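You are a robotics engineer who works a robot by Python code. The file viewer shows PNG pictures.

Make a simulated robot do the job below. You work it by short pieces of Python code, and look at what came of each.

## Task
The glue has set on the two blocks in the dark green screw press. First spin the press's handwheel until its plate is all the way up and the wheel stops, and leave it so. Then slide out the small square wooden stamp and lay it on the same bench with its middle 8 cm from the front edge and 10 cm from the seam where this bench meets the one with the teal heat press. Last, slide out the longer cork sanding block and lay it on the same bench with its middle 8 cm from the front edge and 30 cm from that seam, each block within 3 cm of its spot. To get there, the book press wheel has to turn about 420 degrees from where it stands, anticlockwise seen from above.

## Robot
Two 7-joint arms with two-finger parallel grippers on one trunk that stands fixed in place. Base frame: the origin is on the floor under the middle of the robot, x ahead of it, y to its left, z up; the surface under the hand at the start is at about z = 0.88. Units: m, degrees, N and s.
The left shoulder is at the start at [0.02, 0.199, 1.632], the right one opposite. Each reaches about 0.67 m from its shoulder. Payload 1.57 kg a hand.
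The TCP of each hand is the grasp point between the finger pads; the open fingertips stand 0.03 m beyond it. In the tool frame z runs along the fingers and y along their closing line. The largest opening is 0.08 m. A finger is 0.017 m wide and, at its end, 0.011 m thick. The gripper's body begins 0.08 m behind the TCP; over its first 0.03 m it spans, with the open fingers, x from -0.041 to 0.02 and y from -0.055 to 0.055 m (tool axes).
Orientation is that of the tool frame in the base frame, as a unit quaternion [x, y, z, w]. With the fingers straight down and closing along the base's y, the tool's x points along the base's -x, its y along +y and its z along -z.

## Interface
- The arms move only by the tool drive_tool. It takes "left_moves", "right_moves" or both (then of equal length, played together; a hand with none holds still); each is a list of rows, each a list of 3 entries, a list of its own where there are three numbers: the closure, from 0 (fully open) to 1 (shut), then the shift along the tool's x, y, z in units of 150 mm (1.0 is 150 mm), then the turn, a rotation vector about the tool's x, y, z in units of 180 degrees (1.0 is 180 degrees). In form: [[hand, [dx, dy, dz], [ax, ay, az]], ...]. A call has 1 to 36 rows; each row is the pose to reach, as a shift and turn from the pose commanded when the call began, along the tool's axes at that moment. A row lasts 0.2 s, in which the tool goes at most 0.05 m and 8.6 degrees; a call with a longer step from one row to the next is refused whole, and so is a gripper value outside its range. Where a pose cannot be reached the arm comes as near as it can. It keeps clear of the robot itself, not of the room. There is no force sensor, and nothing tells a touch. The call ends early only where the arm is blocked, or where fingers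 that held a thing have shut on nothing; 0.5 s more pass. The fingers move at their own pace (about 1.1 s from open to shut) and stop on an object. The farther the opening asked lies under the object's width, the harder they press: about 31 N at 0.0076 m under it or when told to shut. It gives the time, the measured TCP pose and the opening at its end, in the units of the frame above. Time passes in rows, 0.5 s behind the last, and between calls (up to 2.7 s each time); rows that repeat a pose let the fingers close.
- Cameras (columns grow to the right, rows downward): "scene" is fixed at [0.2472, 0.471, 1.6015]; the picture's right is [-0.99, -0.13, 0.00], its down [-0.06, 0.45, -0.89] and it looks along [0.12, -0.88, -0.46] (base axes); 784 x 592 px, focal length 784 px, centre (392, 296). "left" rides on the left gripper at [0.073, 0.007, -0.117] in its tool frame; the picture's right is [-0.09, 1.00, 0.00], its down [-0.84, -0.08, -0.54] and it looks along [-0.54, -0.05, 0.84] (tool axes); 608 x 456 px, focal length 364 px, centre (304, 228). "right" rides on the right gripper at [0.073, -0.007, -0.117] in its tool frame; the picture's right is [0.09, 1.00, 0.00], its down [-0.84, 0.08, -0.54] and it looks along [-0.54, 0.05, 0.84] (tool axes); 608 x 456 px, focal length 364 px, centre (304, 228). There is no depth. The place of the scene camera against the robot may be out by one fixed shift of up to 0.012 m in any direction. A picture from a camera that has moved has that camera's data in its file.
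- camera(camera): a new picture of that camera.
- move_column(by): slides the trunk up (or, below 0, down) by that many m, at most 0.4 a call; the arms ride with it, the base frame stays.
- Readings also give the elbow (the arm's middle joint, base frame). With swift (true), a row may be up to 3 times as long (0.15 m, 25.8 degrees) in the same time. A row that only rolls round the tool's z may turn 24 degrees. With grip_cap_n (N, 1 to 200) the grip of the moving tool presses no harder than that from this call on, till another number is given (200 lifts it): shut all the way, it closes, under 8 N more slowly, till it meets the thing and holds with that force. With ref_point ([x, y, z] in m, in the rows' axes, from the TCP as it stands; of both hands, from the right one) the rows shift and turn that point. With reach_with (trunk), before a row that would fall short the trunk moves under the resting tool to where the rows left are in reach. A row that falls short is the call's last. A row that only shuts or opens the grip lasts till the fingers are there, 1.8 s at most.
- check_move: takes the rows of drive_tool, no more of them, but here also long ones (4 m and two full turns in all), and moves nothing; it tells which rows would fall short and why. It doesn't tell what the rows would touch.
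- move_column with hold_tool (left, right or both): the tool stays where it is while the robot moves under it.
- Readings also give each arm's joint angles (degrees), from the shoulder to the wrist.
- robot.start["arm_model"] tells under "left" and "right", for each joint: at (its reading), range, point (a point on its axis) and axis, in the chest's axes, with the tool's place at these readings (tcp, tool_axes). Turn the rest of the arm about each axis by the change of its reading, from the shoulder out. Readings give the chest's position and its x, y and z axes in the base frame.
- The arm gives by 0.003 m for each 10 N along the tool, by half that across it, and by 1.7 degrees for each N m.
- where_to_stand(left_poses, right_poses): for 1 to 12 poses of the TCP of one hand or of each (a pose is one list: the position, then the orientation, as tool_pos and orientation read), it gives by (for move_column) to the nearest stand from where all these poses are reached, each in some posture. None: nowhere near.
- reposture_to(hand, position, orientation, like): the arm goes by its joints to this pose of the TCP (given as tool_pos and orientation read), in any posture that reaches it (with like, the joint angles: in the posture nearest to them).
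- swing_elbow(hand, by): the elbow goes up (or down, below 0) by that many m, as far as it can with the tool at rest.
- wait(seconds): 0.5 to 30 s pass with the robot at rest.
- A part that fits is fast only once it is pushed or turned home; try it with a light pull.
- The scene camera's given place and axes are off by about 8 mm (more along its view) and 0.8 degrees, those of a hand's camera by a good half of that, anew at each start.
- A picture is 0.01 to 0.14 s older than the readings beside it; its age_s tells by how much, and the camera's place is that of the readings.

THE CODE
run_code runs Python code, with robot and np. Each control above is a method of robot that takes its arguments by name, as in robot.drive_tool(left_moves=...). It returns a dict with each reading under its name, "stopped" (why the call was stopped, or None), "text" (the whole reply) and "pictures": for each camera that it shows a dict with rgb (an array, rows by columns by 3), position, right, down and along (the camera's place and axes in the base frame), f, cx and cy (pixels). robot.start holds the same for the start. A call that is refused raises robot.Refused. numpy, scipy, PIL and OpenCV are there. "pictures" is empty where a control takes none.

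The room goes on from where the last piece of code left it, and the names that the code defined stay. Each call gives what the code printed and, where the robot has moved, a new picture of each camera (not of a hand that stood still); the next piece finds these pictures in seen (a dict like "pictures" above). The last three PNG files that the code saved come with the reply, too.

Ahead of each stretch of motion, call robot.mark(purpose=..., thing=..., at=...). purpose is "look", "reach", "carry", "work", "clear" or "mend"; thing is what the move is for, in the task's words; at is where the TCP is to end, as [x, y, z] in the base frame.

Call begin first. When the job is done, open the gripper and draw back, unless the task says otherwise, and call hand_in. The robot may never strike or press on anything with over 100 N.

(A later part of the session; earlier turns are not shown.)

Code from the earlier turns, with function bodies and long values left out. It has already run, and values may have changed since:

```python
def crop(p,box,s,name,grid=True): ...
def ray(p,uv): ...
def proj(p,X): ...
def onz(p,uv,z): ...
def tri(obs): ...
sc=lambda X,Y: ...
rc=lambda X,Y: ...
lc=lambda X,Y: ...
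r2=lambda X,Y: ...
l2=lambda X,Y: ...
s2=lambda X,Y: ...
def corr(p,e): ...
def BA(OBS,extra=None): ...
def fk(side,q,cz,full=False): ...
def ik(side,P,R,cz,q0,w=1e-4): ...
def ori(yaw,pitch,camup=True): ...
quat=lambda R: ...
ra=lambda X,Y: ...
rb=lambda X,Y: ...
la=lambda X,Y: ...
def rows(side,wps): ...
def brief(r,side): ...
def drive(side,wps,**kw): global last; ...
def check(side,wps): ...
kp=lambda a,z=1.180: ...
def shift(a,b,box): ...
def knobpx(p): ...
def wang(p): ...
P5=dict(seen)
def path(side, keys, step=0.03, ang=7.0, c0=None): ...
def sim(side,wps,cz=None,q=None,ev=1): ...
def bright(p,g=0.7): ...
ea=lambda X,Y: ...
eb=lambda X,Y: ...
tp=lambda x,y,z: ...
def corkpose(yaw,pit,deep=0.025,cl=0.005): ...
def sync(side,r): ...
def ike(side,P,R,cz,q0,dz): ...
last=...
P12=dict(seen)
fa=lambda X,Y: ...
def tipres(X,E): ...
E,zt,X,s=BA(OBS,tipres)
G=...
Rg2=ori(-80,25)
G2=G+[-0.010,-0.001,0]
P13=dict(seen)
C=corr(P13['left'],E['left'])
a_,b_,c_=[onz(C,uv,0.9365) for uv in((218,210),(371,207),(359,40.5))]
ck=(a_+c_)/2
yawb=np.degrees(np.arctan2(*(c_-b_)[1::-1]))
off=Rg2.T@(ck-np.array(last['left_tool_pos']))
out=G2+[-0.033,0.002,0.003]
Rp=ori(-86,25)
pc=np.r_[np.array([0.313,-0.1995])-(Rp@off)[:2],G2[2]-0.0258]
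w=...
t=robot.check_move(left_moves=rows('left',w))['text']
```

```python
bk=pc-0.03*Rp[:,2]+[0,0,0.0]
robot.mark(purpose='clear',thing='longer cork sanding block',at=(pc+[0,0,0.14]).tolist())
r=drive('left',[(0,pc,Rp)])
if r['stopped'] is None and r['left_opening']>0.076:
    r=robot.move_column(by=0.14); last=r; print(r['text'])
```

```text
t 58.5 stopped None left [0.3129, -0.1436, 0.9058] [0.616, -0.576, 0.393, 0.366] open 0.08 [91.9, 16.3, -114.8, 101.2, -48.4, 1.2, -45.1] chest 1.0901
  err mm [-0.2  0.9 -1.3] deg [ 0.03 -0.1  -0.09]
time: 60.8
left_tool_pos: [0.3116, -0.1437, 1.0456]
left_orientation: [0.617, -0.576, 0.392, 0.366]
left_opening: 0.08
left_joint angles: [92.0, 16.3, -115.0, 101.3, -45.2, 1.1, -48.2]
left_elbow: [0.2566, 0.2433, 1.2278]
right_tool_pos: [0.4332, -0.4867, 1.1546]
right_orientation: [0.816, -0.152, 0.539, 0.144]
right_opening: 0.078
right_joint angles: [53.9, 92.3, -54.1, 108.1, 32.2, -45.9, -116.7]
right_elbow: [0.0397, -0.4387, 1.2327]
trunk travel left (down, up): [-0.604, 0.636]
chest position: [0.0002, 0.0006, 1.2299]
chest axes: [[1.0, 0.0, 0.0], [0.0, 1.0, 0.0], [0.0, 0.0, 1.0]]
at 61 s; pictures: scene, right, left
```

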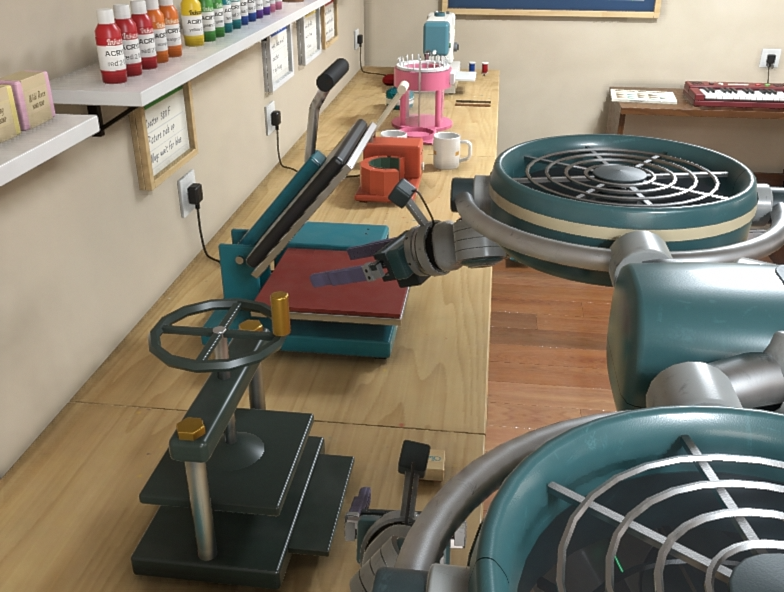

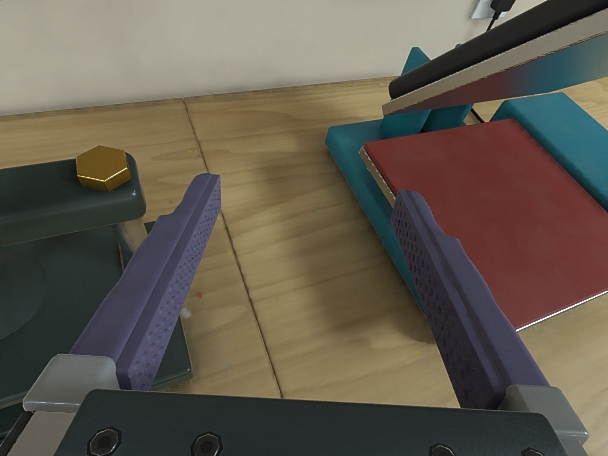

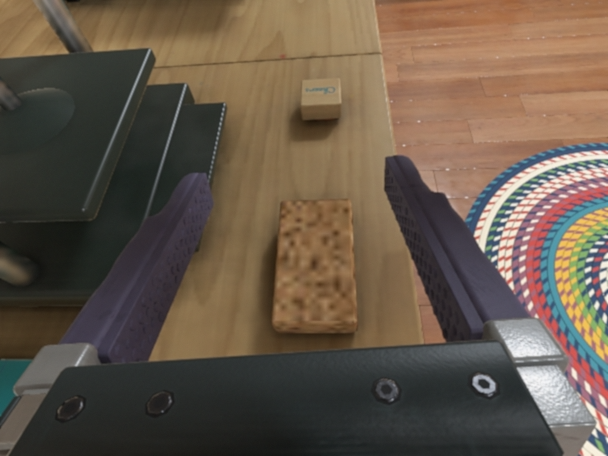

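```python
PF=dict(seen); C=corr(PF['left'],E['left'])
st=np.mean([onz(C,uv,0.905) for uv in((303,79.5),(340,78),(341.5,104),(300.5,105.5))],0)
ck=np.mean([onz(C,uv,0.909) for uv in((280,200),(351.5,199),(357.5,329),(272,329))],0)
se=np.mean([onz(C,uv,0.88) for uv in((200,65),(380,53))],0); ed=[onz(C,uv,0.88) for uv in((387.5,100),(414.5,270))]
print('stamp',st[0]-ed[0][0],st[1]-se[1],'cork',ck[0]-ed[1][0],ck[1]-se[1],se,ed)
print('knob shift',shift(P12['scene'],PF['scene'],(266,288,294,340)),'wheel',shift(P5['scene'],PF['scene'],(150,315,235,372)),'plate',shift(P5['scene'],PF['scene'],(132,478,156,508)))
```

```text
stamp 0.0748967149693445 0.1008167021159011 cork 0.08160415594651788 0.30626303943284205 [ 0.3545 -0.5021  0.88  ] [array([ 0.2346, -0.4124,  0.88  ]), array([ 0.2313, -0.1979,  0.88  ])]
knob shift (array([0.1068, 0.268 ]), 0.9659394596994794) wheel (array([-0.4439,  0.1724]), 0.8913516541154317) plate (array([-0.0653,  0.054 ]), 0.999407554272341)
at 61 s; pictures: none, as the robot has not moved
```

Request:
hand_in()

```text
Handed in.
```

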